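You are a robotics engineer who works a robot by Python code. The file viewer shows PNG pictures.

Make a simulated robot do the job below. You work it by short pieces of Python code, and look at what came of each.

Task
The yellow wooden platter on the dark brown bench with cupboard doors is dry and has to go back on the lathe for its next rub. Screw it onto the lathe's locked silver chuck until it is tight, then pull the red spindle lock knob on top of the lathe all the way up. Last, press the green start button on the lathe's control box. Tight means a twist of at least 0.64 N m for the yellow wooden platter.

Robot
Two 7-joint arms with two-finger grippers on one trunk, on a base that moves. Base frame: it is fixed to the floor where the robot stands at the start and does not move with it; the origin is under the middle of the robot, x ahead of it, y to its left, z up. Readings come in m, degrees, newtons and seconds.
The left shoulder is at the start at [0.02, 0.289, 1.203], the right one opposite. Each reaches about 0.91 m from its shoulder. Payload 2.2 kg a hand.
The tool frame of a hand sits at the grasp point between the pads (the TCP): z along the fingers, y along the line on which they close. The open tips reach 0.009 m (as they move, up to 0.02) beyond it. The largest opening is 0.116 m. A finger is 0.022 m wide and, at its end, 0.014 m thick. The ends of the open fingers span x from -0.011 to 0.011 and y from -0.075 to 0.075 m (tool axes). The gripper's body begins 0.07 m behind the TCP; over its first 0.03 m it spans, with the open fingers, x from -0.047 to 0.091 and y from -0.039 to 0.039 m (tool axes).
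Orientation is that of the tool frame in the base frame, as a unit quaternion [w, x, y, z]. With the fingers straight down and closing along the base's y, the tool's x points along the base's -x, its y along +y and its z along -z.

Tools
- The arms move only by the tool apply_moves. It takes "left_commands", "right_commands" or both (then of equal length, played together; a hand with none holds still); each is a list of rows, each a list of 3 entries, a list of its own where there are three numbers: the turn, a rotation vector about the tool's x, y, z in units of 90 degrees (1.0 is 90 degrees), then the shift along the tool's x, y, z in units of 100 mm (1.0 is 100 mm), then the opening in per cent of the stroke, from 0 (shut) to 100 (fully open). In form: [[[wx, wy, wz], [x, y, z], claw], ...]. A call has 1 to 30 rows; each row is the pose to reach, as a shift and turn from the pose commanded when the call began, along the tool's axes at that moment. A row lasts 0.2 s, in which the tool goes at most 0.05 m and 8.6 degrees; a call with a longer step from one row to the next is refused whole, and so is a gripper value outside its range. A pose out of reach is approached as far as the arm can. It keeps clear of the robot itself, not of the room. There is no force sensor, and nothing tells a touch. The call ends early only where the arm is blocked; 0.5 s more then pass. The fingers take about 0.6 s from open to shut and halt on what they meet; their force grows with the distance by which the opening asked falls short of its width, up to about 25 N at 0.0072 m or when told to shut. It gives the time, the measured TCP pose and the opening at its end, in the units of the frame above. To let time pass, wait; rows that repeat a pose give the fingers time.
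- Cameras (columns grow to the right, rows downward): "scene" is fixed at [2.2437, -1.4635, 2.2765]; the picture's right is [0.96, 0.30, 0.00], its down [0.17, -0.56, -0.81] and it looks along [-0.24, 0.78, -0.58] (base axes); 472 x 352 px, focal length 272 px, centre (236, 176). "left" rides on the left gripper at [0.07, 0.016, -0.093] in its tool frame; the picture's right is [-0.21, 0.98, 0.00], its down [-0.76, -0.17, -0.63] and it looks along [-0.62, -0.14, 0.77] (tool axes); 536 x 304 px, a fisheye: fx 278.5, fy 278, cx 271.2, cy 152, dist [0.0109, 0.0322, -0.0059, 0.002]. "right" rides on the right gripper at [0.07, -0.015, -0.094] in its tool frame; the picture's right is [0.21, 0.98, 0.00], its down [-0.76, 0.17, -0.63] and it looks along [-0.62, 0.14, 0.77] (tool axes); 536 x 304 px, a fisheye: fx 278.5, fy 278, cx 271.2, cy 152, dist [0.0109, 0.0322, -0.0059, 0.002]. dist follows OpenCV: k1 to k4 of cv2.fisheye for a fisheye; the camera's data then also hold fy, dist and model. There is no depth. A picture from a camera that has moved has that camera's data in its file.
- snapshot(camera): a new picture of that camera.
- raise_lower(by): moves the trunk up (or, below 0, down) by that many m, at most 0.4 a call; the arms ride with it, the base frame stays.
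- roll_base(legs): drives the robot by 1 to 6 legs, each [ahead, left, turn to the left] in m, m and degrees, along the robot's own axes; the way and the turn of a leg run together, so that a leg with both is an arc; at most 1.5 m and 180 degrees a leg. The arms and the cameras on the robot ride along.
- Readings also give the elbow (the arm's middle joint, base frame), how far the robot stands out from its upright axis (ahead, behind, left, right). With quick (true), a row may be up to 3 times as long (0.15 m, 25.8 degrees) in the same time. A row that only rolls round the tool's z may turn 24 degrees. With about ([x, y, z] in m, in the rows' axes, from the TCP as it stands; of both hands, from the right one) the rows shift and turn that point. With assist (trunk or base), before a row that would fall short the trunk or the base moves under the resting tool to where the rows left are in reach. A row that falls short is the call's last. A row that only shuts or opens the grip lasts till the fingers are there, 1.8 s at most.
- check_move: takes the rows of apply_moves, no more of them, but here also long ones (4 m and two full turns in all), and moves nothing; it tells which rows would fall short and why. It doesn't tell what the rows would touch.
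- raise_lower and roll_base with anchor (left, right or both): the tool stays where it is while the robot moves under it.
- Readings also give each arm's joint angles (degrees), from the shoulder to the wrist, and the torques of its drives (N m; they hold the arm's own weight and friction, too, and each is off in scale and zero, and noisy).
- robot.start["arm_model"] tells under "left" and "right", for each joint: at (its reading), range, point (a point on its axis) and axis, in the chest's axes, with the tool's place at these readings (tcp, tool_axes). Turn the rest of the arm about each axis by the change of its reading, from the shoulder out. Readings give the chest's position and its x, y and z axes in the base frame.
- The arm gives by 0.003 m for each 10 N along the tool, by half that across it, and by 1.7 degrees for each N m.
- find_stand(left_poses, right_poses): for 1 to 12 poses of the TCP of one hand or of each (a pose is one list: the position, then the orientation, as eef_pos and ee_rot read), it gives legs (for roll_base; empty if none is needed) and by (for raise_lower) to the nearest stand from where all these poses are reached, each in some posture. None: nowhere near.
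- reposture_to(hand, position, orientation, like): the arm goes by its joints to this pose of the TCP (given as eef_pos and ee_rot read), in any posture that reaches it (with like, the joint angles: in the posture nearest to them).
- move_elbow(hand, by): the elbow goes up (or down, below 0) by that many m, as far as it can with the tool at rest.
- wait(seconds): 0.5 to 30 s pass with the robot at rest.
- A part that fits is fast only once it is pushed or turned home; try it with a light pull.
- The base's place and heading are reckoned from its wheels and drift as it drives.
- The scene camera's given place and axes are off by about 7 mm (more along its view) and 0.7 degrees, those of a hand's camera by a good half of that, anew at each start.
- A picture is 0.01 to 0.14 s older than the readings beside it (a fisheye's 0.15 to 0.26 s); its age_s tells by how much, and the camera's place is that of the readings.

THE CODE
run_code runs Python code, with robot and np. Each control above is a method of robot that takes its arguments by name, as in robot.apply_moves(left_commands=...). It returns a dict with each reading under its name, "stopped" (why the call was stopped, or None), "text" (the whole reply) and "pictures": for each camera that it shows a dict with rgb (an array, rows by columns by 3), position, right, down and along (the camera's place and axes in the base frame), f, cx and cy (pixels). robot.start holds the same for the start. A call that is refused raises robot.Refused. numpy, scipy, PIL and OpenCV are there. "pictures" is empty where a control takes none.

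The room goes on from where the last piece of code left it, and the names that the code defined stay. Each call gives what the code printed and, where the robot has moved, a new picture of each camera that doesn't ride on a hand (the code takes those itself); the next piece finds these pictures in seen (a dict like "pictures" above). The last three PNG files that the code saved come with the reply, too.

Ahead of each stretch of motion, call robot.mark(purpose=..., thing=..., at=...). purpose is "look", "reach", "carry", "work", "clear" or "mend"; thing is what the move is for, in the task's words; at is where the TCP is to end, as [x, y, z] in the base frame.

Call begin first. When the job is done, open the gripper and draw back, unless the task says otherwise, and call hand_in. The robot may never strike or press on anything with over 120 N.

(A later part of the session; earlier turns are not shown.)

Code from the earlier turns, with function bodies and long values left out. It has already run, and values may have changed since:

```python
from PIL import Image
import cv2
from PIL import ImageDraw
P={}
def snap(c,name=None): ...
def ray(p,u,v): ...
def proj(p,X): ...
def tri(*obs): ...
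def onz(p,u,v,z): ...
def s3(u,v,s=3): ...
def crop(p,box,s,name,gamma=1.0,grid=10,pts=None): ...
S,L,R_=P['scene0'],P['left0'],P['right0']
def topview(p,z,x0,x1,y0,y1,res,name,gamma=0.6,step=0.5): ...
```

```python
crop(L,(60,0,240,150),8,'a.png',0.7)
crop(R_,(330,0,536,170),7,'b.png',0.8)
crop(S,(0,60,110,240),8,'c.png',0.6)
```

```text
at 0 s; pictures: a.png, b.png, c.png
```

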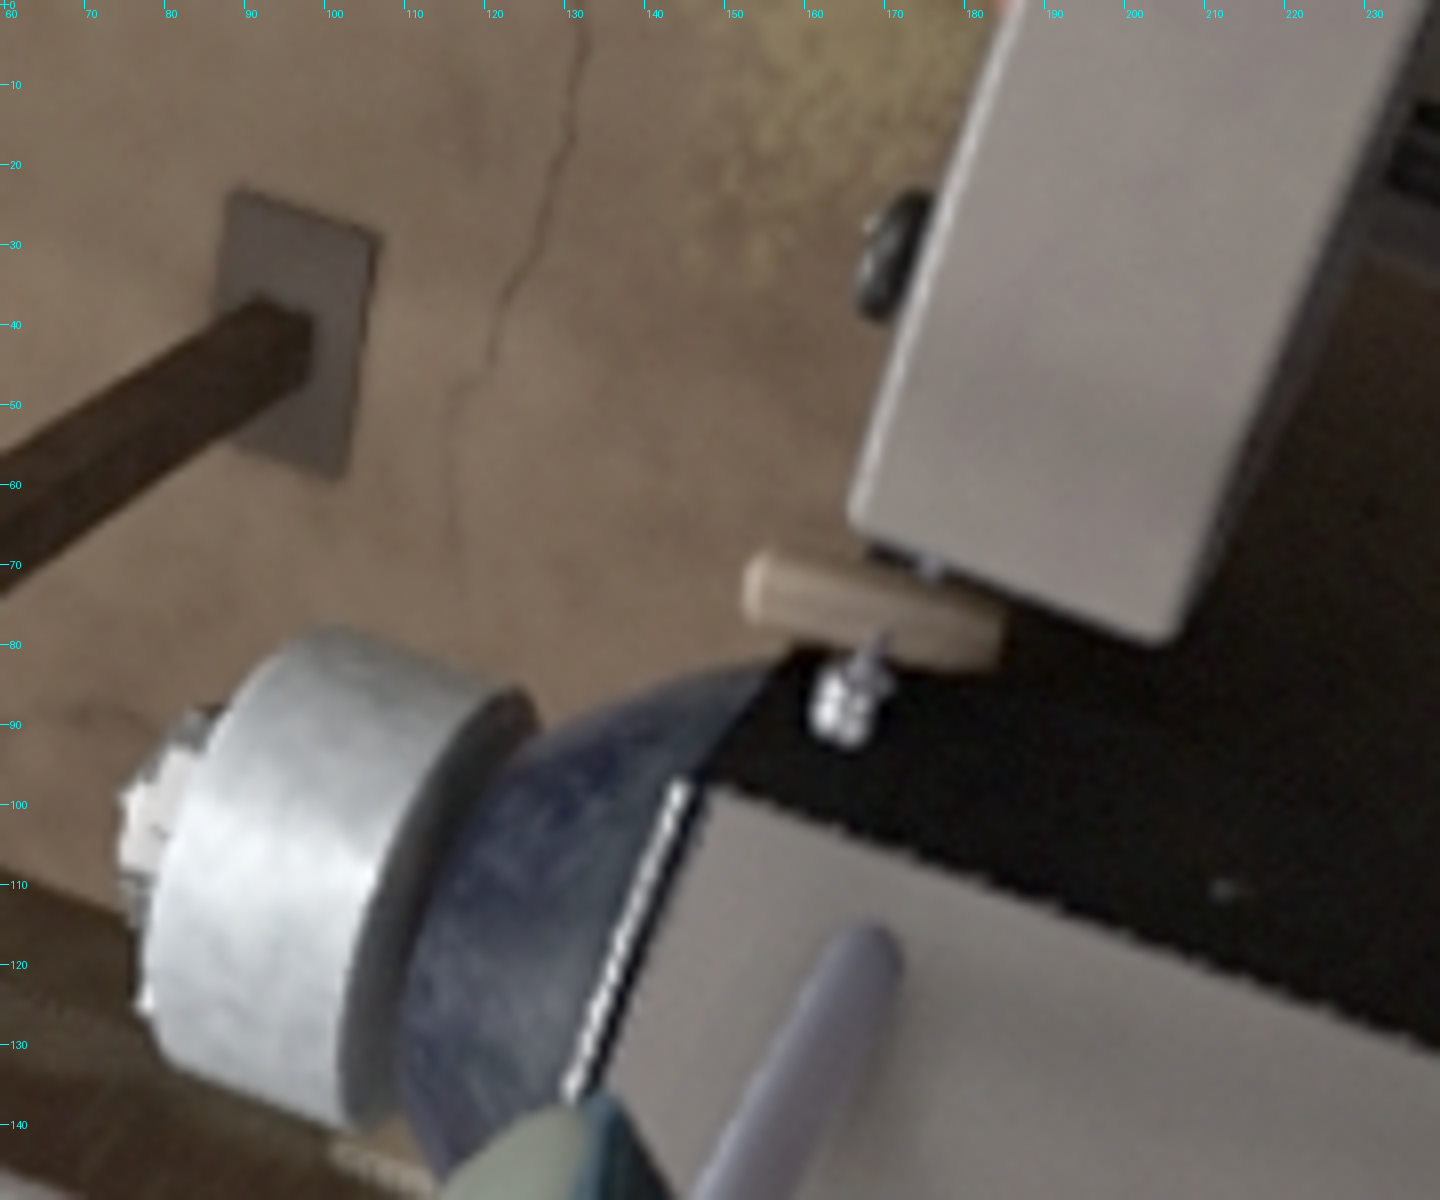

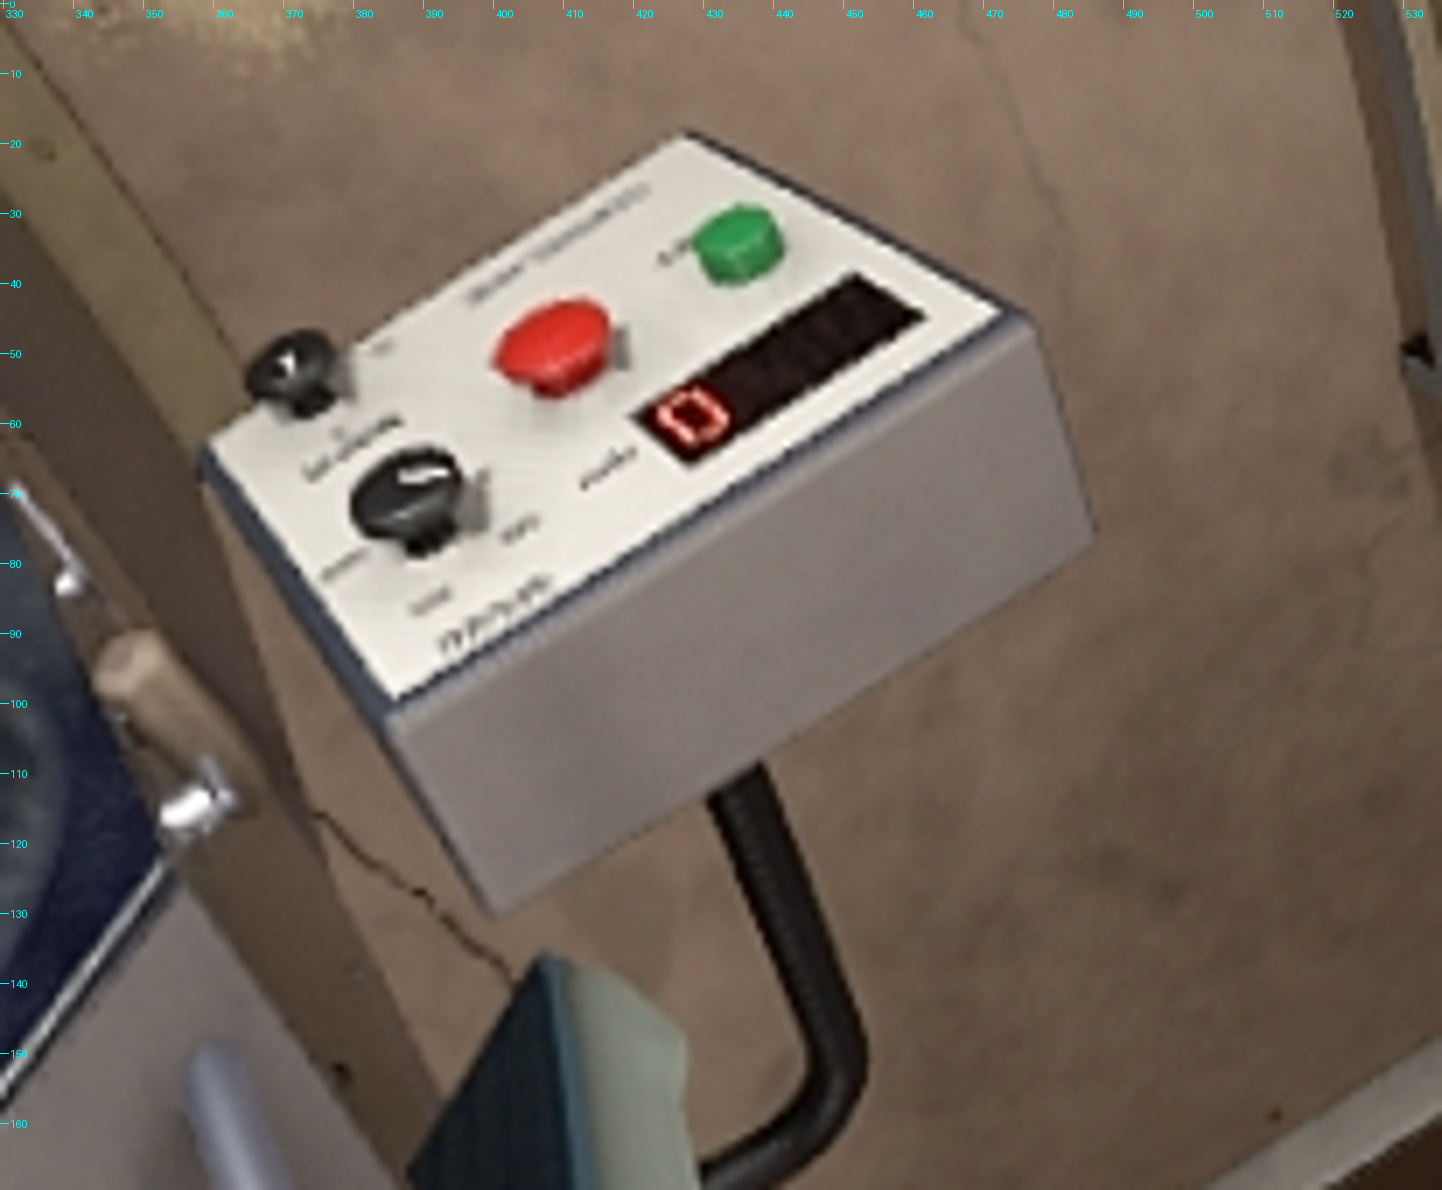

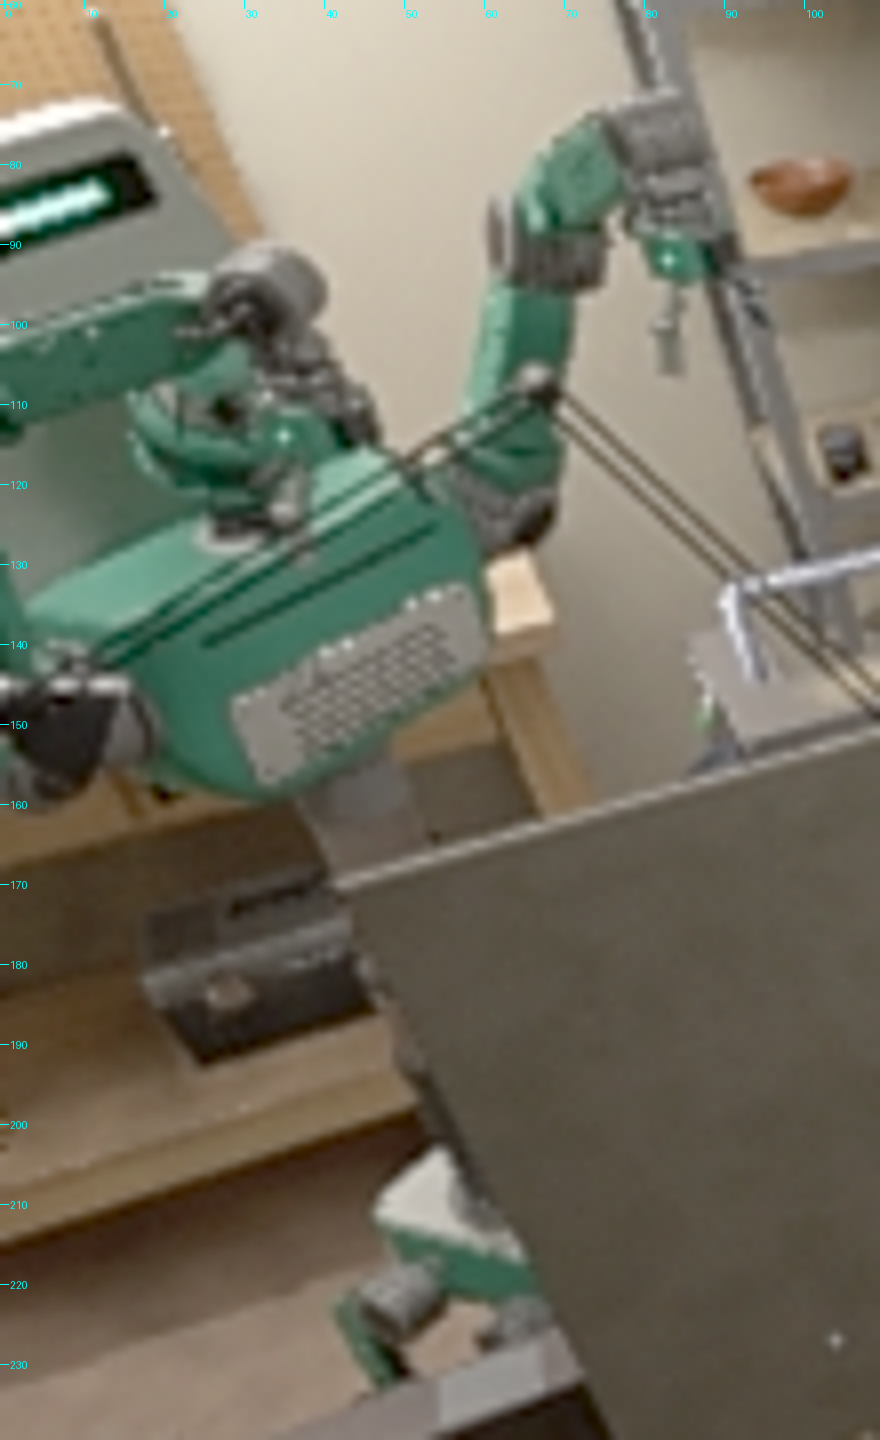

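```python
ang=np.radians(52.7)
A_=np.array([np.cos(ang),np.sin(ang),0]); B_=np.array([np.sin(ang),-np.cos(ang),0]); Z_=np.array([0,0,1.])
def uw(X): X=np.array(X); return np.round([X@A_,X@B_,X[2]],4)
def xyz(u,w,z): return u*A_+w*B_+z*Z_
def T(n,*o):
    X,e=tri(*o); print(n,X,'uw',uw(X),e); return X
T('box top front inner',(L,165.5,64),(R_,385,101))
T('box top back inner',(L,205.5,80),(R_,400,130))
T('head corner front',(L,147,97),(R_,354,124))
T('rail foot1',(L,168,118),(R_,360,151))
T('lamp base',(L,*s3(543,680)),(R_,*s3(762,680)))
T('dust',(L,*s3(550,615)),(R_,*s3(975,690)))
T('banjo post',(L,*s3(8,425)),(R_,*s3(30,155)),(S,10,242))
T('green',(R_,435,33),(S,87.5,149.5))
T('rail corner1',(L,*s3(440,505)),(R_,*s3(1135,620)),(S,90.5,133.5))
T('rail corner2',(L,*s3(1045,690)),(S,134,123))
T('head far corner',(L,*s3(997,782)),(S,156,137))
T('head far corner2',(L,*s3(1070,708)),(S,149.5,130.5))
T('motor end',(L,*s3(1165,450)),(S,183.5,167))
T('knob',(S,*s3(392,403)),(L,*s3(822,742)))
def onw(p,u,v,w):
    o,d=ray(p,u,v); return o+d*(w-o@B_)/(d@B_)
def onu(p,u,v,uu):
    o,d=ray(p,u,v); return o+d*(uu-o@A_)/(d@A_)
for z in (0.85,0.9,0.95):
    print('wb corner',z,uw(onz(S,68.5,137,z)),uw(onz(S,65,128.5,z)))
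for z in (0.15,0.2,0.25):
    print('wb shelf edge',z,uw(onz(S,0,210,z)),uw(onz(S,50,194,z)))
print('bench leg',uw(onz(S,317.5,275.5,0)),uw(onz(S,314,272.5,0)),uw(onz(S,320,273,0)))
for z in (0.8,0.85,0.9,0.95):
    print('bench',z,uw(onz(S,310.5,197,z)),uw(onz(S,360.5,169,z)),uw(onz(S,471,307,z)),'platter',uw(onz(S,410.3,245.3,z+0.04)))
print('wall',uw(onz(S,*s3(950,592),0)),uw(onz(S,*s3(670,398),0)))
```

```text
box top front inner [0.533  0.0383 1.152 ] uw [0.3535 0.4008 1.152 ] [0.0015, 0.0015]
box top back inner [0.5789 0.0935 1.1514] uw [0.4252 0.4038 1.1514] [0.0011, 0.0011]
head corner front [ 0.5739 -0.0076  1.1739] uw [0.3417 0.4611 1.1739] [0.0003, 0.0003]
rail foot1 [0.6159 0.0185 1.1848] uw [0.3879 0.4787 1.1848] [0.0001, 0.0001]
lamp base [ 0.9238 -0.1101  1.1532] uw [0.4722 0.8016 1.1532] [0.0132, 0.0132]
dust [ 0.7607 -0.0017  1.2459] uw [0.4596 0.6061 1.2459] [0.0021, 0.0021]
banjo post [ 0.6227 -0.8127  0.9894] uw [-0.2691  0.9878  0.9894] [0.0091, 0.0022, 0.0073]
green [0.4042 0.1183 1.0797] uw [0.339  0.2498 1.0797] [0.0002, 0.0002]
rail corner1 [0.6147 0.0183 1.3089] uw [0.3871 0.4779 1.3089] [0.0066, 0.0051, 0.0063]
rail corner2 [0.8158 0.2827 1.3095] uw [0.7192 0.4776 1.3095] [0.0028, 0.0028]
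head far corner [1.0344 0.2481 1.2394] uw [0.8242 0.6725 1.2394] [0.0062, 0.0062]
head far corner2 [0.9346 0.3088 1.2482] uw [0.812  0.5563 1.2482] [0.0004, 0.0004]
motor end [1.1013 0.5174 0.7948] uw [1.079  0.5625 0.7948] [0.0164, 0.0164]
knob [0.8713 0.1445 1.2861] uw [0.6429 0.6055 1.2861] [0.0005, 0.0005]
wb corner 0.85 [ 0.2546 -0.6335  0.85  ] [ 0.2583 -0.8941  0.85  ]
wb corner 0.9 [ 0.2525 -0.5177  0.9   ] [ 0.2561 -0.7691  0.9   ]
wb corner 0.95 [ 0.2504 -0.4018  0.95  ] [ 0.254  -0.6442  0.95  ]
wb shelf edge 0.15 [-0.661  -0.7515  0.15  ] [-0.1607 -0.745   0.15  ]
wb shelf edge 0.2 [-0.6407 -0.6709  0.2   ] [-0.1523 -0.6646  0.2   ]
wb shelf edge 0.25 [-0.6206 -0.5905  0.25  ] [-0.1439 -0.5843  0.25  ]
bench leg [1.722  1.8629 0.    ] [1.7201 1.8215 0.    ] [1.7626 1.8585 0.    ]
bench 0.8 [1.7187 1.6109 0.8   ] [2.4264 1.605  0.8   ] [1.7255 2.7766 0.8   ] platter [1.8401 2.3668 0.84  ]
bench 0.85 [1.6671 1.6468 0.85  ] [2.3508 1.6412 0.85  ] [1.6737 2.773  0.85  ] platter [1.7829 2.3773 0.89  ]
bench 0.9 [1.6155 1.6827 0.9   ] [2.2753 1.6772 0.9   ] [1.6219 2.7695 0.9   ] platter [1.7256 2.388  0.94  ]
bench 0.95 [1.5639 1.7186 0.95  ] [2.1998 1.7134 0.95  ] [1.5701 2.766  0.95  ] platter [1.6683 2.3986 0.99  ]
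wall [2.6052 1.0798 0.    ] [ 2.633  -1.1561  0.    ]
at 0 s; pictures: none, as the robot has not moved
```

```python
# lamp
for (ru,rv) in [(2,272),(8,286),(15,300)]:
    best=min(((tri((R_,ru,rv),(S,66.5+(10-66.5)*t,109+(143-109)*t))[1][0],t) for t in np.linspace(0,1,101)))
    t=best[1]; print('lamp rod',best,uw(tri((R_,ru,rv),(S,66.5+(10-66.5)*t,109+(143-109)*t))[0]))
for (lu,lv) in [(172,257),(163,266),(135,286)]:
    best=min(((tri((L,lu,lv),(S,66.5+(111-66.5)*t,108+(149-108)*t))[1][0],t) for t in np.linspace(0,1.3,131)))
    t=best[1]; print('lamp rod1',best,uw(tri((L,lu,lv),(S,66.5+(111-66.5)*t,108+(149-108)*t))[0]))
for w in (0.6,0.7,0.8,0.9,1.0): print(w,uw(onw(S,66.5,108,w)),uw(onw(S,8,150,w)))
for z in (0.1,0.2,0.3,0.4): print('base',z,onz(S,46.5,210.5,z).round(3),onz(S,54,203.5,z).round(3),onz(S,41.5,222.5,z).round(3))
print('box outer', uw(onu(R_,427.5,18,0.3535)),uw(onu(R_,476,44,0.3535)),uw(onu(R_,358,64,0.3535)))
# bed
T('bed tag',(R_,*s3(270,295)),(L,*s3(190,462)),(S,58,234))
for w in (0.95,1.0,1.05,1.1): print('board',w,uw(onw(S,41.5,170,w)),uw(onw(S,120.5,147.5,w)),uw(onw(S,133,229,w)))
print(uw(onz(L,*s3(290,125),0)))
crop(R_,(0,150,280,304),5,'a.png',0.6)
crop(L,(0,100,280,304),5,'b.png',0.6)
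```

```text
lamp rod (0.0004, np.float64(0.5700000000000001)) [0.0688 0.6018 1.4953]
lamp rod (0.0, np.float64(0.55)) [0.076  0.6064 1.4999]
lamp rod (0.0001, np.float64(0.53)) [0.0835 0.6115 1.5046]
lamp rod1 (0.0, np.float64(1.1300000000000001)) [0.4738 0.8055 1.2574]
lamp rod1 (0.0003, np.float64(1.05)) [0.4582 0.8018 1.2884]
lamp rod1 (0.0004, np.float64(0.79)) [0.4125 0.7591 1.3693]
0.6 [0.2855 0.6    1.5823] [-0.1131  0.6     1.3948]
0.7 [0.2812 0.7    1.6158] [-0.0982  0.7     1.4374]
0.8 [0.2768 0.8    1.6493] [-0.0833  0.8     1.4799]
0.9 [0.2725 0.9    1.6828] [-0.0684  0.9     1.5225]
1.0 [0.2681 1.     1.7163] [-0.0535  1.      1.5651]
base 0.1 [-0.55   0.116  0.1  ] [-0.566  0.239  0.1  ] [-0.442 -0.053  0.1  ]
base 0.2 [-0.422  0.043  0.2  ] [-0.437  0.16   0.2  ] [-0.318 -0.117  0.2  ]
base 0.3 [-0.293 -0.029  0.3  ] [-0.308  0.082  0.3  ] [-0.195 -0.182  0.3  ]
base 0.4 [-0.165 -0.102  0.4  ] [-0.179  0.004  0.4  ] [-0.072 -0.247  0.4  ]
box outer [0.3535 0.2177 0.986 ] [0.3535 0.2167 1.1556] [0.3535 0.4012 0.985 ]
bed tag [ 0.7763 -0.6258  0.9197] uw [-0.0274  0.9968  0.9197] [0.0081, 0.0073, 0.015]
board 0.95 [0.0331 0.95   1.3776] [0.4865 0.95   1.3768] [0.4085 0.95   0.6532]
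board 1.0 [0.0378 1.     1.4037] [0.4781 1.     1.4029] [0.4024 1.     0.7003]
board 1.05 [0.0425 1.05   1.4298] [0.4696 1.05   1.4291] [0.3962 1.05   0.7474]
board 1.1 [0.0472 1.1    1.4559] [0.4611 1.1    1.4552] [0.39   1.1    0.7946]
[-0.3988  0.9958  0.    ]
at 0 s; pictures: a.png, b.png
```

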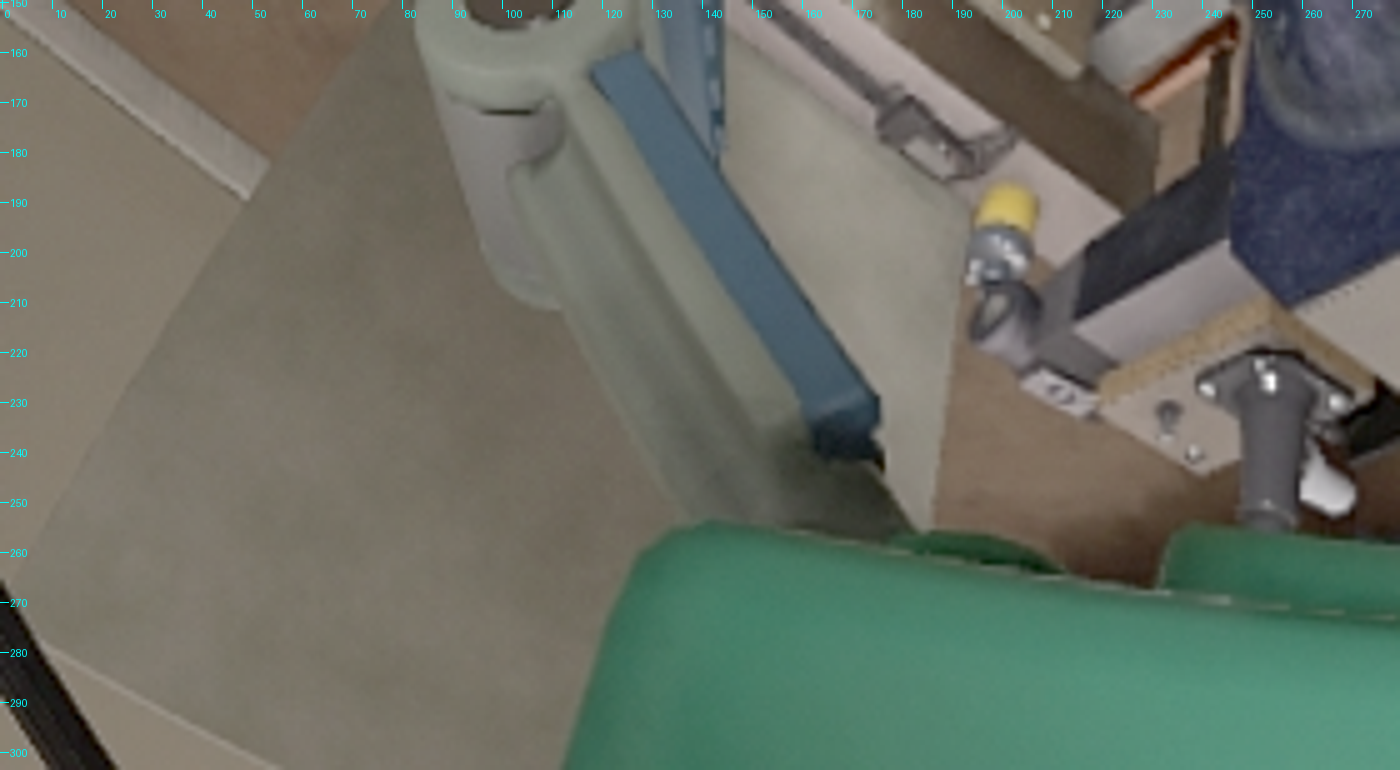

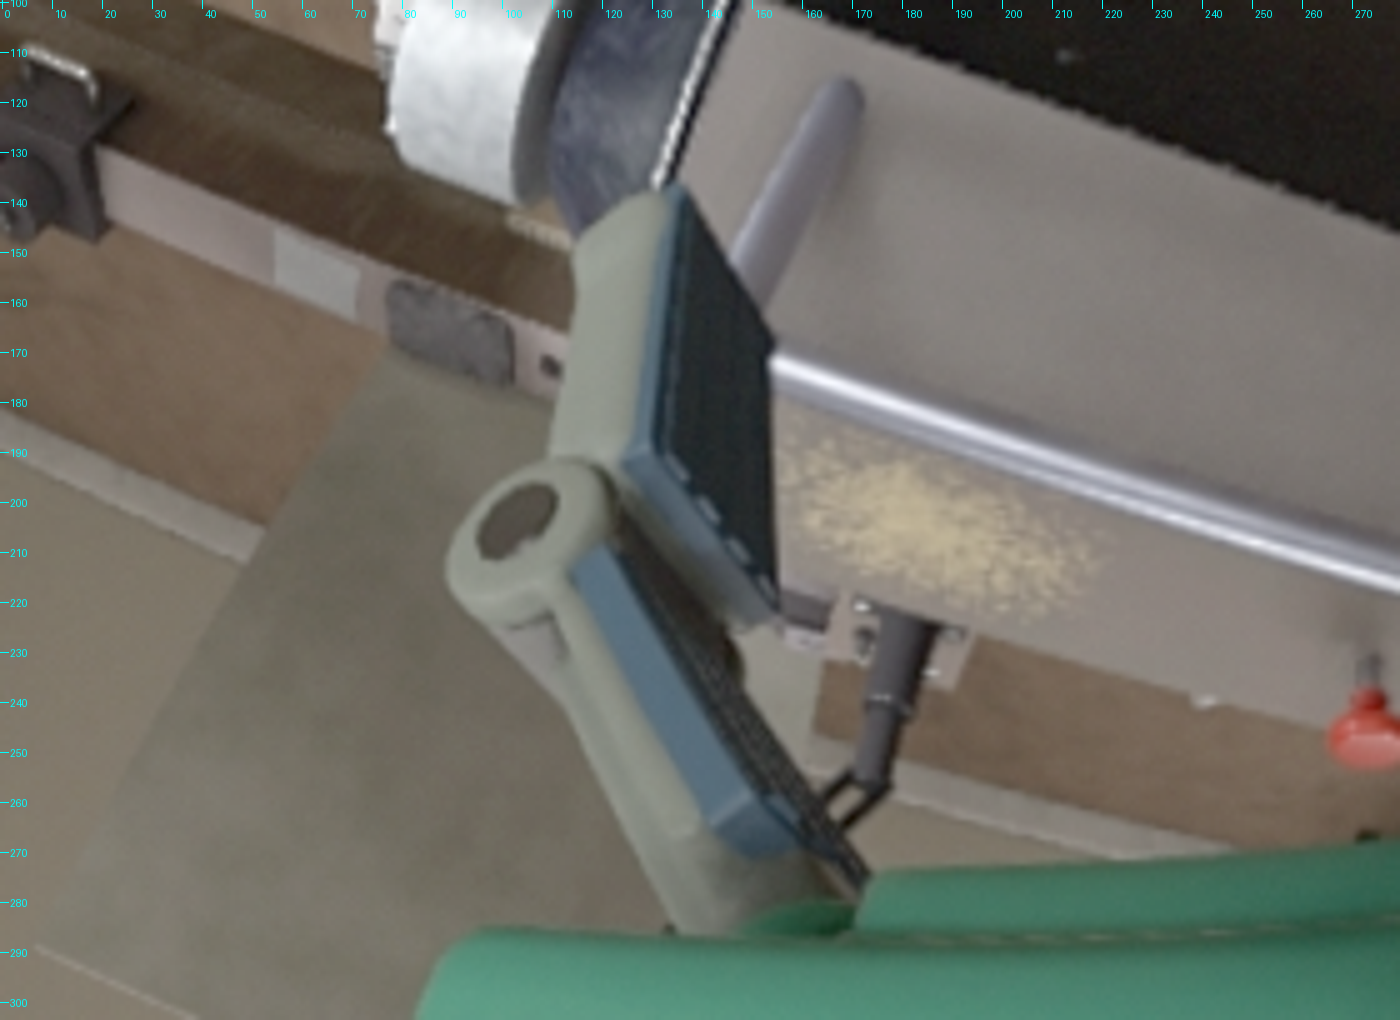

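```python
from scipy.optimize import least_squares
def circ(c,n,r,N=360):
    n=n/np.linalg.norm(n); e1=np.cross(n,[0,0,1.]) if abs(n[2])<0.9 else np.cross(n,[1.,0,0]); e1/=np.linalg.norm(e1); e2=np.cross(n,e1)
    t=np.linspace(0,2*np.pi,N,endpoint=False); return c+r*(np.outer(np.cos(t),e1)+np.outer(np.sin(t),e2))
def dcurve(uv,pts):
    a=uv; b=np.roll(uv,-1,0); out=[]
    for q in pts:
        ab=b-a; t=np.clip(((q-a)*ab).sum(1)/np.maximum((ab*ab).sum(1),1e-12),0,1); d=q-(a+t[:,None]*ab); n=np.hypot(*d.T); i=n.argmin()
        out.append(n[i]*np.sign(ab[i,0]*d[i,1]-ab[i,1]*d[i,0]))
    return np.array(out)
def cp(box,s,pts): return np.array([(box[0]+x/s-.5,box[1]+y/s-.5) for x,y in pts])
Rf=cp((180,20),8,[(305,715),(325,738),(420,705),(520,635),(620,545),(700,440),(748,350),(730,315)])
Rb=cp((180,20),8,[(540,908),(640,875),(740,805),(820,725),(880,640),(910,550)])
Lf=cp((60,0),8,[(310,630),(250,675),(205,745),(165,850),(143,960),(155,1045)])
Lb=cp((60,0),8,[(510,690),(450,735),(400,820),(362,925),(340,1040),(350,1122),(535,715)])
def res(x):
    uf,ub,w,z,r=x
    return np.concatenate([dcurve(proj(R_,circ(xyz(uf,w,z),A_,r)),Rf),dcurve(proj(R_,circ(xyz(ub,w,z),A_,r)),Rb),dcurve(proj(L,circ(xyz(uf,w,z),A_,r)),Lf),dcurve(proj(L,circ(xyz(ub,w,z),A_,r)),Lb)])
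s=least_squares(res,[0.19,0.25,0.605,1.09,0.06],x_scale=0.01); print(s.x.round(4),s.fun.round(1))
uf,ub,w,z,r=s.x
# screw tip
us=np.linspace(0.1,0.2,201); uv=proj(R_,[xyz(u,w,z) for u in us]); 
for q in [(223.6,63.8),(231,71.3)]:
    i=np.hypot(*(uv-q).T).argmin(); print(us[i],uv[i],q)
crop(R_,(200,40,310,140),12,'a.png',1,pts=np.concatenate([proj(R_,circ(xyz(uf,w,z),A_,r,90)),proj(R_,circ(xyz(ub,w,z),A_,r,90)),uv[::10]]))
```

```text
[0.2023 0.2583 0.5746 1.1049 0.0617] [-0.6  0.3  0.6  0.1 -0.5 -0.2 -1.  -0.6  0.6  0.4  0.1 -0.  -0.   0.3
 -0.7 -0.1 -0.  -0.2  0.3  0.9 -0.5 -0.2 -0.2 -0.5 -0.4  0.3 -0.2]
0.1525 [223.33926405  64.25144433] (223.6, 63.8)
0.17 [230.74223425  71.49626631] (231, 71.3)
at 0 s; pictures: a.png
```

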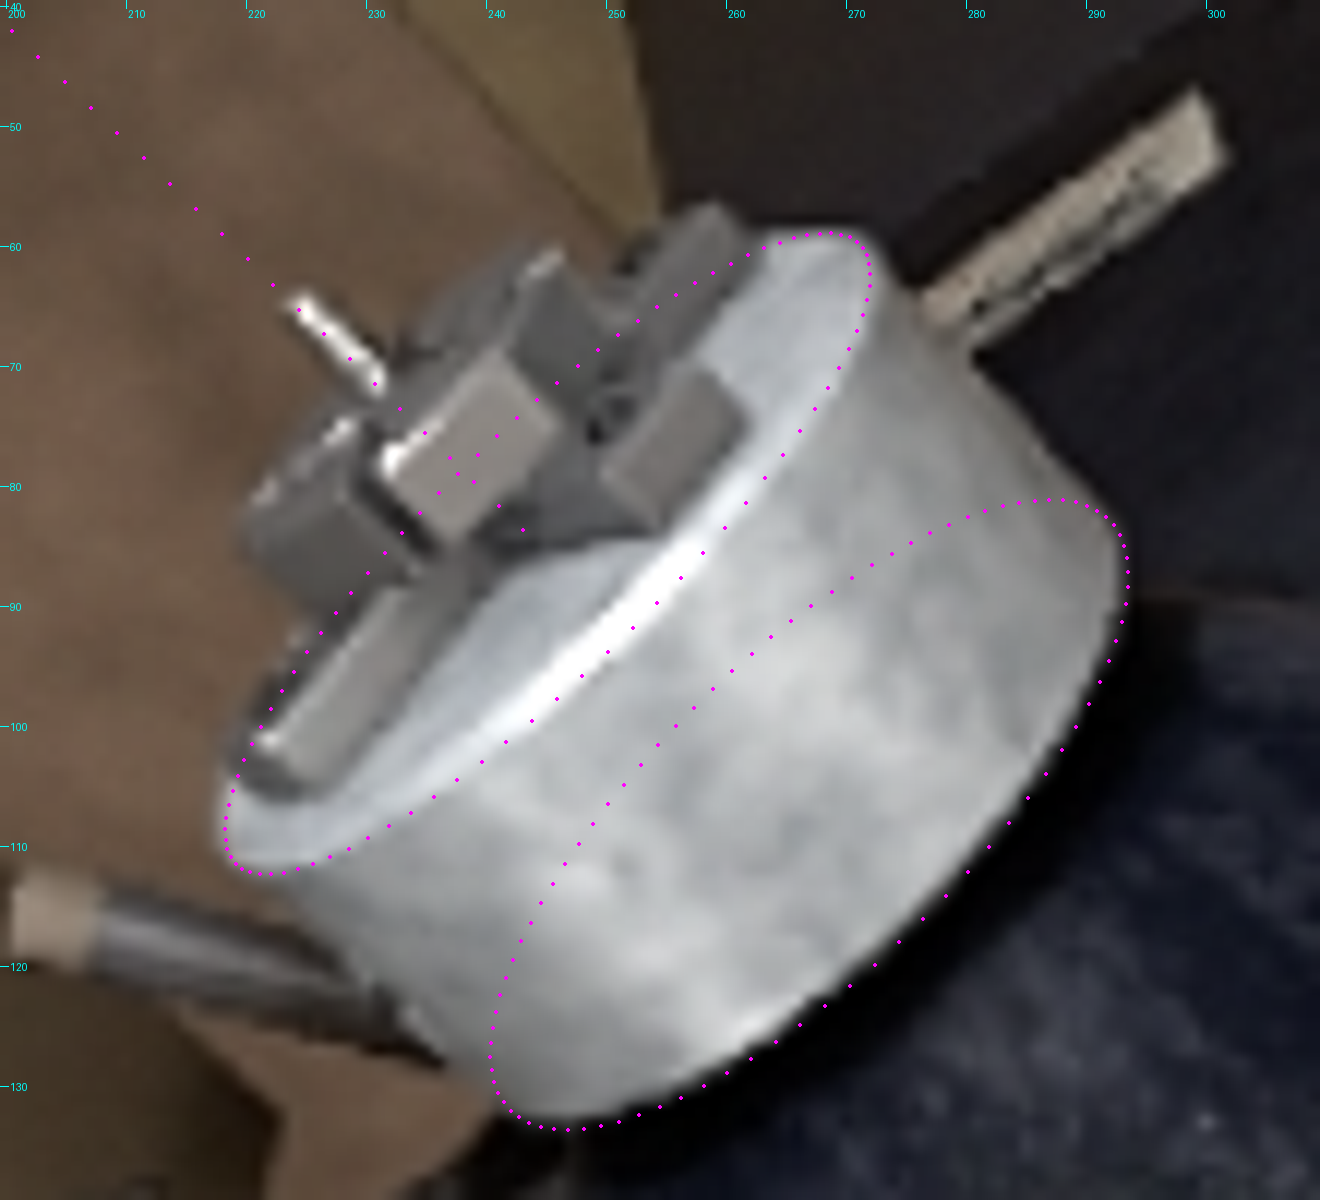

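```python
for w in (0.85,0.9,0.95,1.0,1.05): print('rear bar',w,uw(onw(S,185,215,w)),uw(onw(S,144,231,w)))
last=robot.start
def base_pose(r=None):
    r=r or last; return np.array(r['robot x, y, heading'],float)
def legs_to(wps,cur=None):
    cur=base_pose() if cur is None else np.array(cur,float); out=[]
    for (u,w,h) in wps:
        X=xyz(u,w,0)[:2]; d=X-cur[:2]; dh=h-cur[2]; th=np.radians(dh); m=np.radians(cur[2])+th/2
        k=1 if abs(th)<1e-6 else (th/2)/np.sin(th/2)
        out.append([round(float(k*(d[0]*np.cos(m)+d[1]*np.sin(m))),4),round(float(k*(-d[0]*np.sin(m)+d[1]*np.cos(m))),4),round(float(dh),2)])
        cur=np.array([X[0],X[1],h])
    return out
def show(r):
    global last; last=r
    b=base_pose(r); print('t',r['t'],'stopped',r['stopped'],'base uw',uw([b[0],b[1],0])[:2],b[2],'chest z',r['chest position'][2])
    for h in('left','right'): print(h,uw(r[h+'_eef_pos']),'gap',r[h+'_finger_gap'],'q',r[h+'_joint angles'],'elbow',uw(r[h+'_elbow']))
robot.mark(purpose='reach',thing='yellow wooden platter',at=xyz(1.70,2.38,0.89).tolist())
lg=legs_to([(0.22,-0.17,18)]); print(lg)
r=robot.roll_base(legs=lg); show(r); print(r['text']); print(r['pictures'].keys())
```

```text
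rear bar 0.85 [0.8977 0.85   0.4555] [0.5017 0.85   0.4838]
rear bar 0.9 [0.8785 0.9    0.5055] [0.4933 0.9    0.533 ]
rear bar 0.95 [0.8592 0.95   0.5555] [0.4849 0.95   0.5822]
rear bar 1.0 [0.8399 1.     0.6055] [0.4764 1.     0.6314]
rear bar 1.05 [0.8206 1.05   0.6555] [0.468  1.05   0.6806]
[[0.041, 0.273, 18.2]]
t 2.5 stopped None base uw [ 0.2029 -0.1604] 18.9 chest z 1.2037
left [ 0.7388 -0.069   1.469 ] gap 0.1144 q [153.5, 6.7, 33.9, 45.4, -21.4, -113.6, 20.0] elbow [ 0.5493 -0.3068  1.517 ]
right [0.4753 0.227  1.4383] gap 0.1146 q [161.3, 9.4, 39.4, 66.2, -19.6, -103.8, 31.5] elbow [0.1523 0.1999 1.5391]
t: 2.5
left_eef_pos: [0.3928, 0.6295, 1.469]
left_ee_rot: [-0.001, -0.161, 0.987, -0.001]
left_finger_gap: 0.1144
left_joint angles: [153.5, 6.7, 33.9, 45.4, -21.4, -113.6, 20.0]
left_joint torques: [21.42, -0.95, 1.7, -5.7, 0.3, -0.13, -0.09]
left_elbow: [0.0888, 0.6229, 1.517]
right_eef_pos: [0.4686, 0.2405, 1.4383]
right_ee_rot: [-0.001, -0.161, 0.987, -0.001]
right_finger_gap: 0.1146
right_joint angles: [161.3, 9.4, 39.4, 66.2, -19.6, -103.8, 31.5]
right_joint torques: [12.6, 2.36, 2.75, -7.13, -0.06, 0.07, 0.0]
right_elbow: [0.2513, 0.0, 1.5391]
trunk travel left (down, up): [-0.347, 0.143]
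robot x, y, heading: [-0.0047, 0.2586, 18.9]
stands out: [0.544, 0.298, 0.393, 0.408]
chest position: [-0.0004, 0.2622, 1.2037]
chest axes: [[0.9481, 0.3179, -0.0036], [-0.3179, 0.9481, -0.0014], [0.0029, 0.0024, 1.0]]
dict_keys([])
at 3 s; pictures: scene
```

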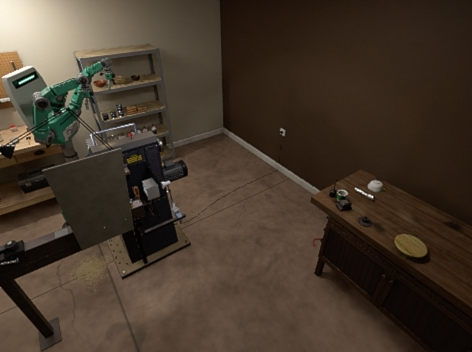

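```python
def sv(p,name,s=3,g=0.8):
    a=(255*(p['rgb']/255.)**g).astype(np.uint8); im=Image.fromarray(a); im.resize((im.width*s,im.height*s),Image.BICUBIC).save(name)
def both(tag):
    sv(snap('left','left'+tag),'l.png'); sv(snap('right','right'+tag),'r.png'); snap('scene','scene'+tag)
both('1'); crop(P['scene1'],(0,40,200,260),6,'s.png',0.6)
```

```text
at 3 s; pictures: l.png, r.png, s.png
```

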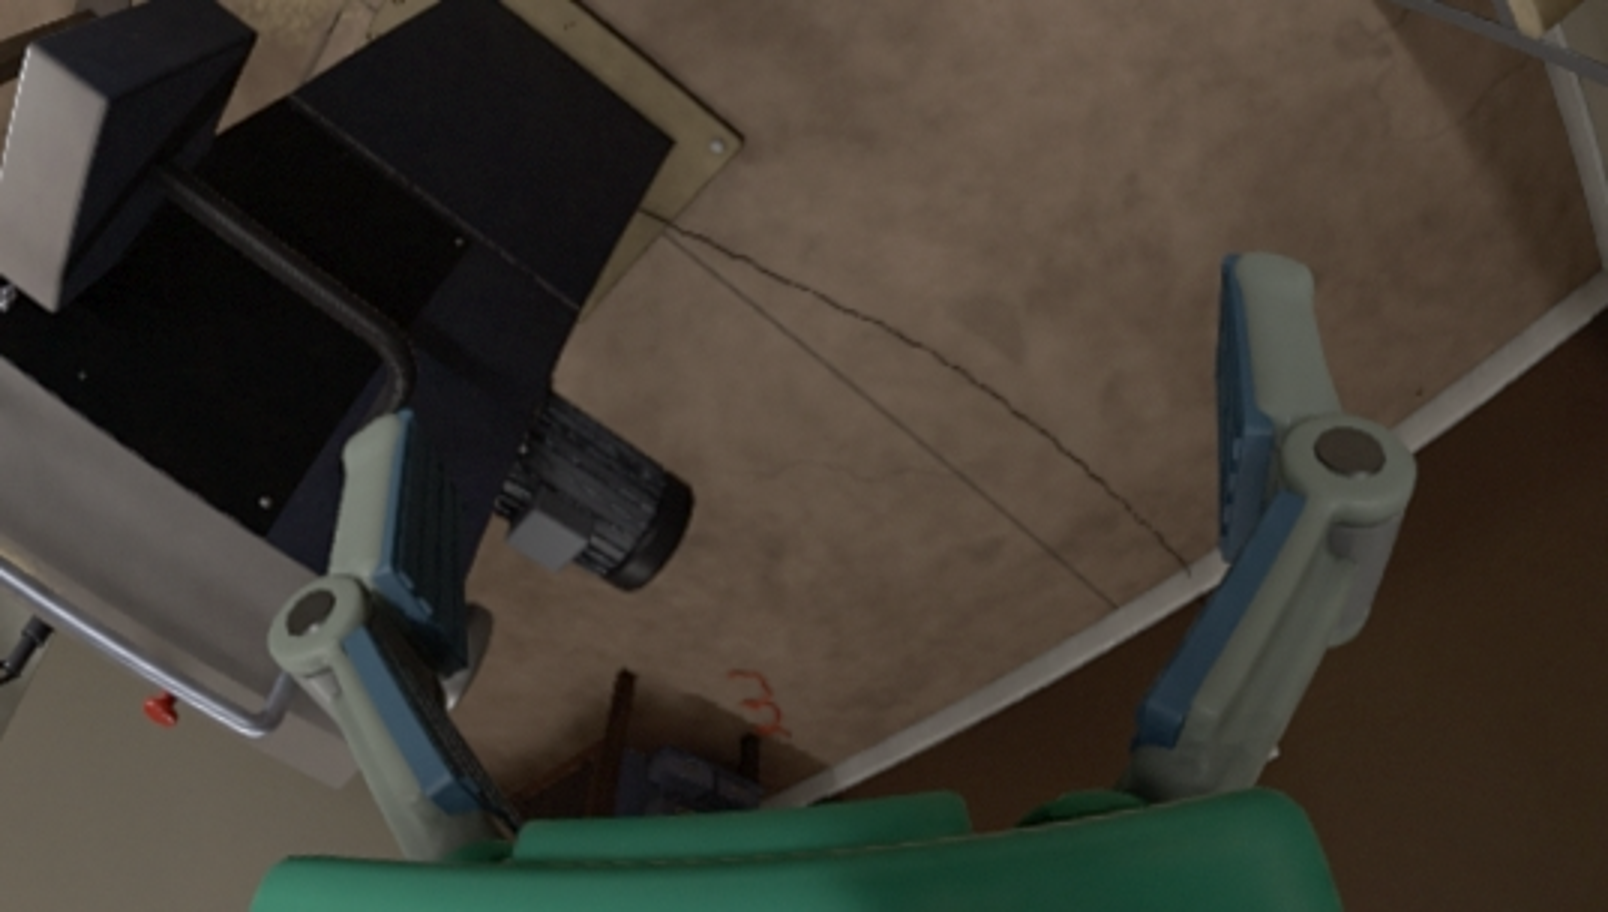

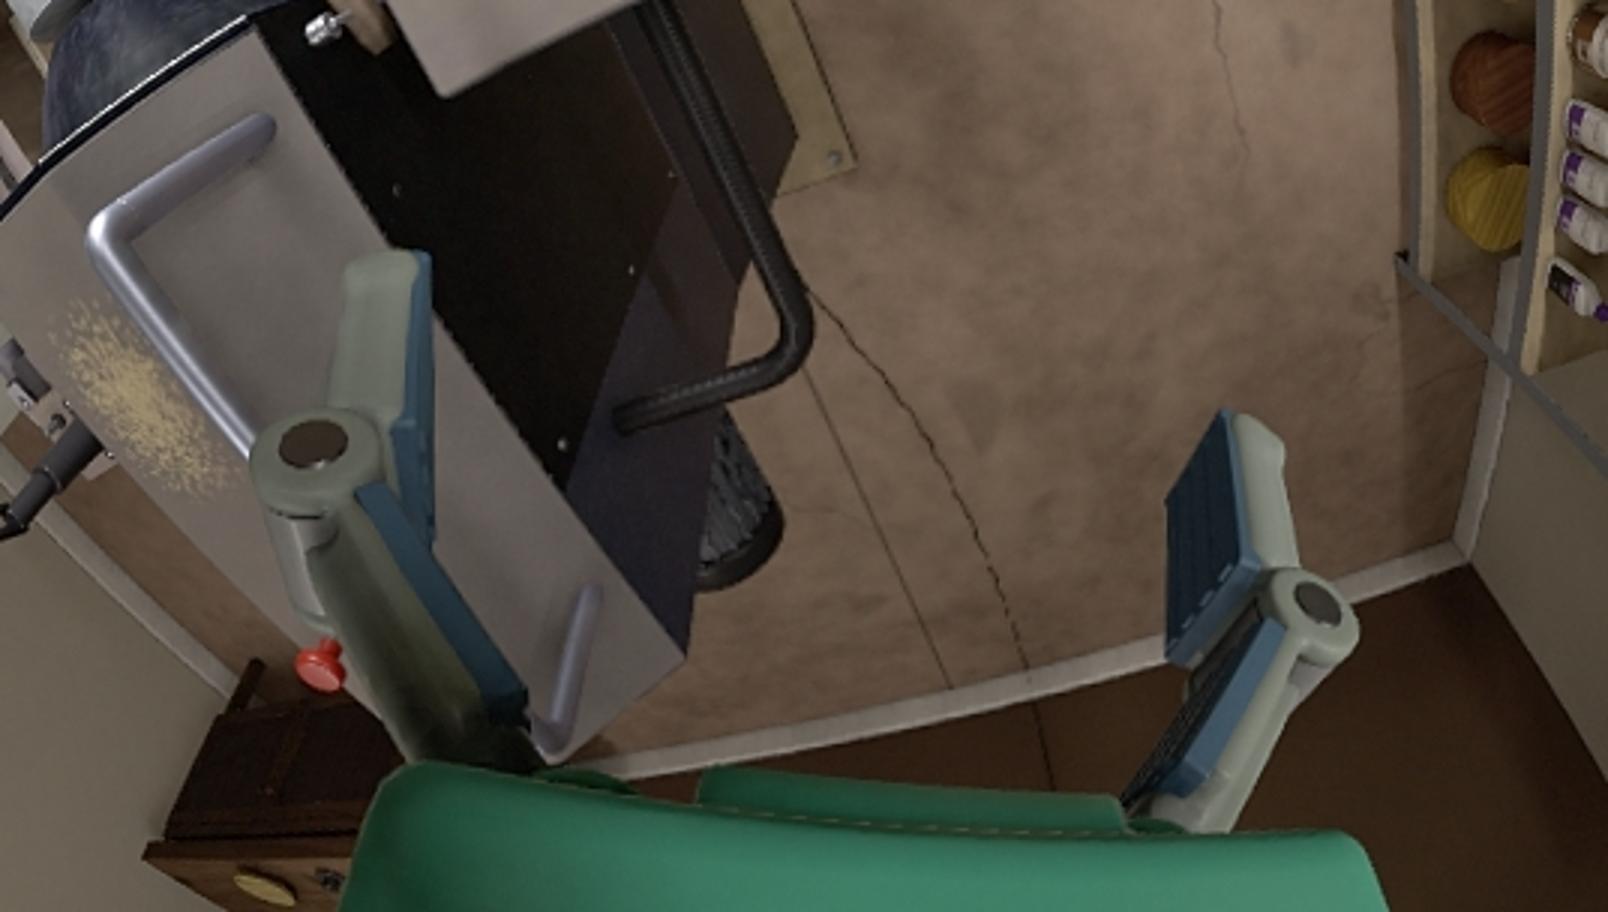

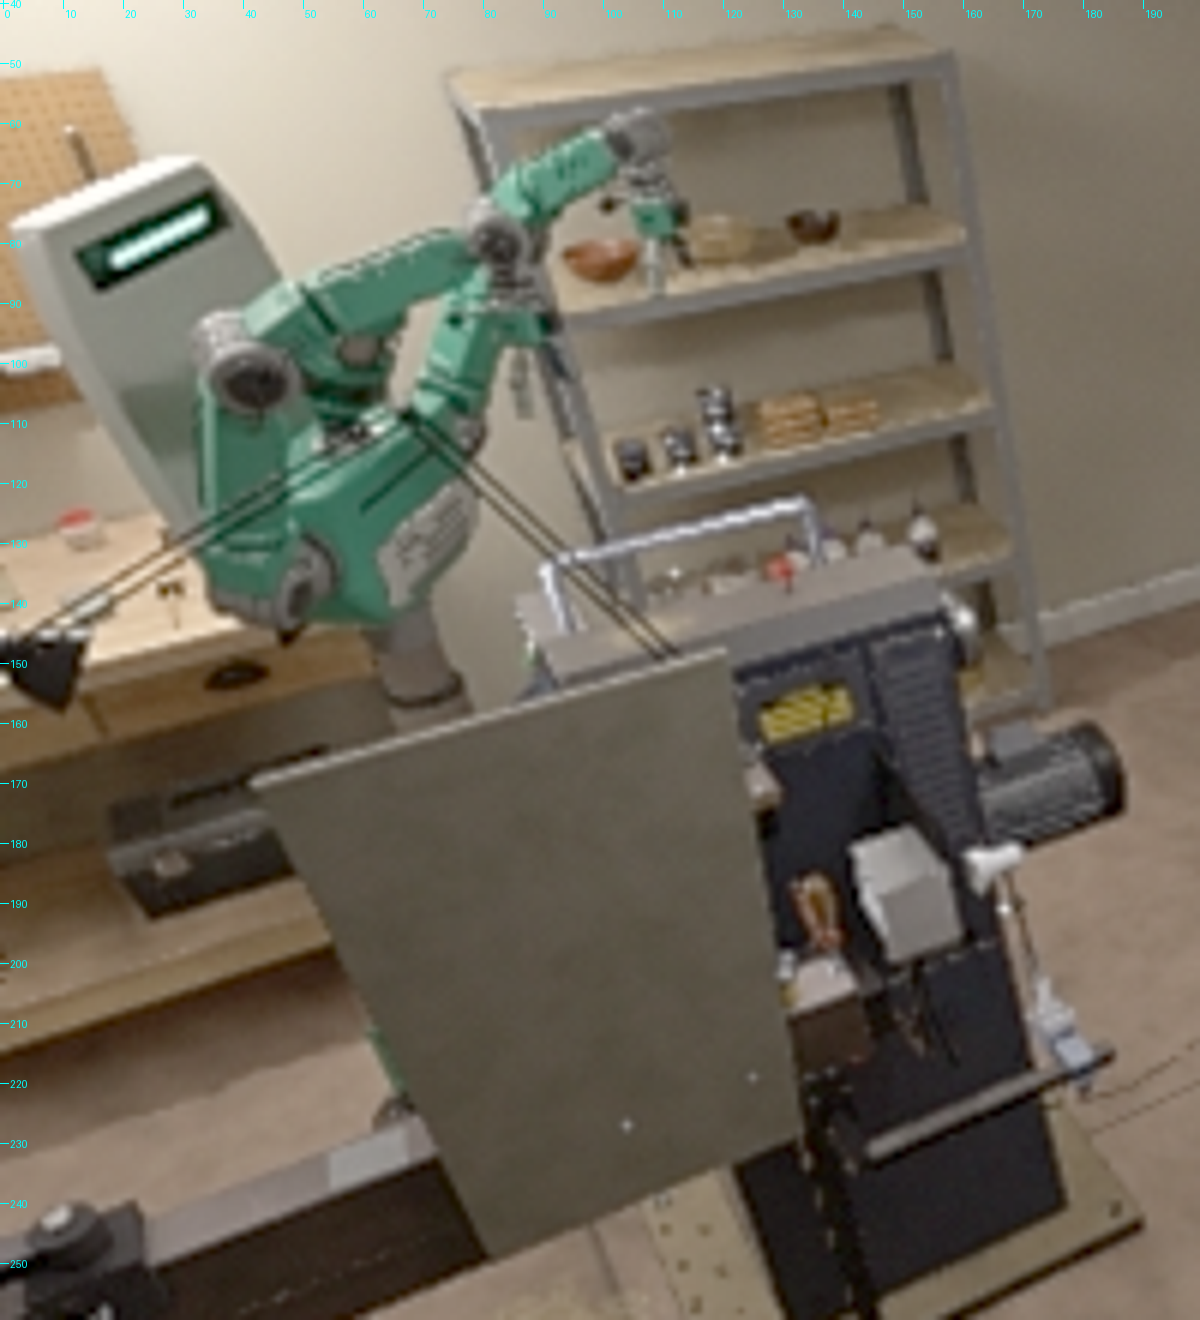

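```python
L1,R1=P['left1'],P['right1']
T('platter',(R1,*s3(266,888)),(S,410.3,245.3))
T('knob',(R1,*s3(320,668)),(L1,*s3(160,710)),(L,*s3(822,745)),(S,129.5,134))
T('motor end',(L1,*s3(660,540)),(S,183.5,167),(R1,*s3(735,545)))
T('hook',(L1,*s3(733,674)),(S,314,245))
T('bench leg',(L1,*s3(627,672)),(S,317,274.5))
print(uw(onz(L1,*s3(745,140),0.025)),uw(onz(R1,*s3(1403,258),0)),uw(onz(R1,*s3(255,660),0)))
for z in (0.8,0.85,0.9): print(z,uw(onz(R1,*s3(143,857),z)))
crop(R1,(30,210,150,304),10,'a.png',0.6)
crop(L1,(150,200,300,304),9,'b.png',0.5)
```

```text
platter [ 2.9675 -0.0309  0.8921] uw [1.7737 2.3793 0.8921] [0.0045, 0.0045]
knob [0.8676 0.1443 1.2857] uw [0.6405 0.6027 1.2857] [0.0032, 0.0037, 0.0039, 0.0028]
motor end [1.1016 0.5001 0.7927] uw [1.0654 0.5732 0.7927] [0.005, 0.0034, 0.002]
hook [2.467  0.5938 0.0189] uw [1.9673 1.6026 0.0189] [0.0041, 0.0041]
bench leg [2.5231 0.2526 0.0068] uw [1.7299 1.854  0.0068] [0.0066, 0.0066]
[0.9243 0.3208 0.025 ] [ 1.5125 -0.8189 -0.    ] [1.7082 2.95   0.    ]
0.8 [1.7521 3.1793 0.8   ]
0.85 [1.6602 2.9759 0.85  ]
0.9 [1.5685 2.7725 0.9   ]
at 3 s; pictures: a.png, b.png
```

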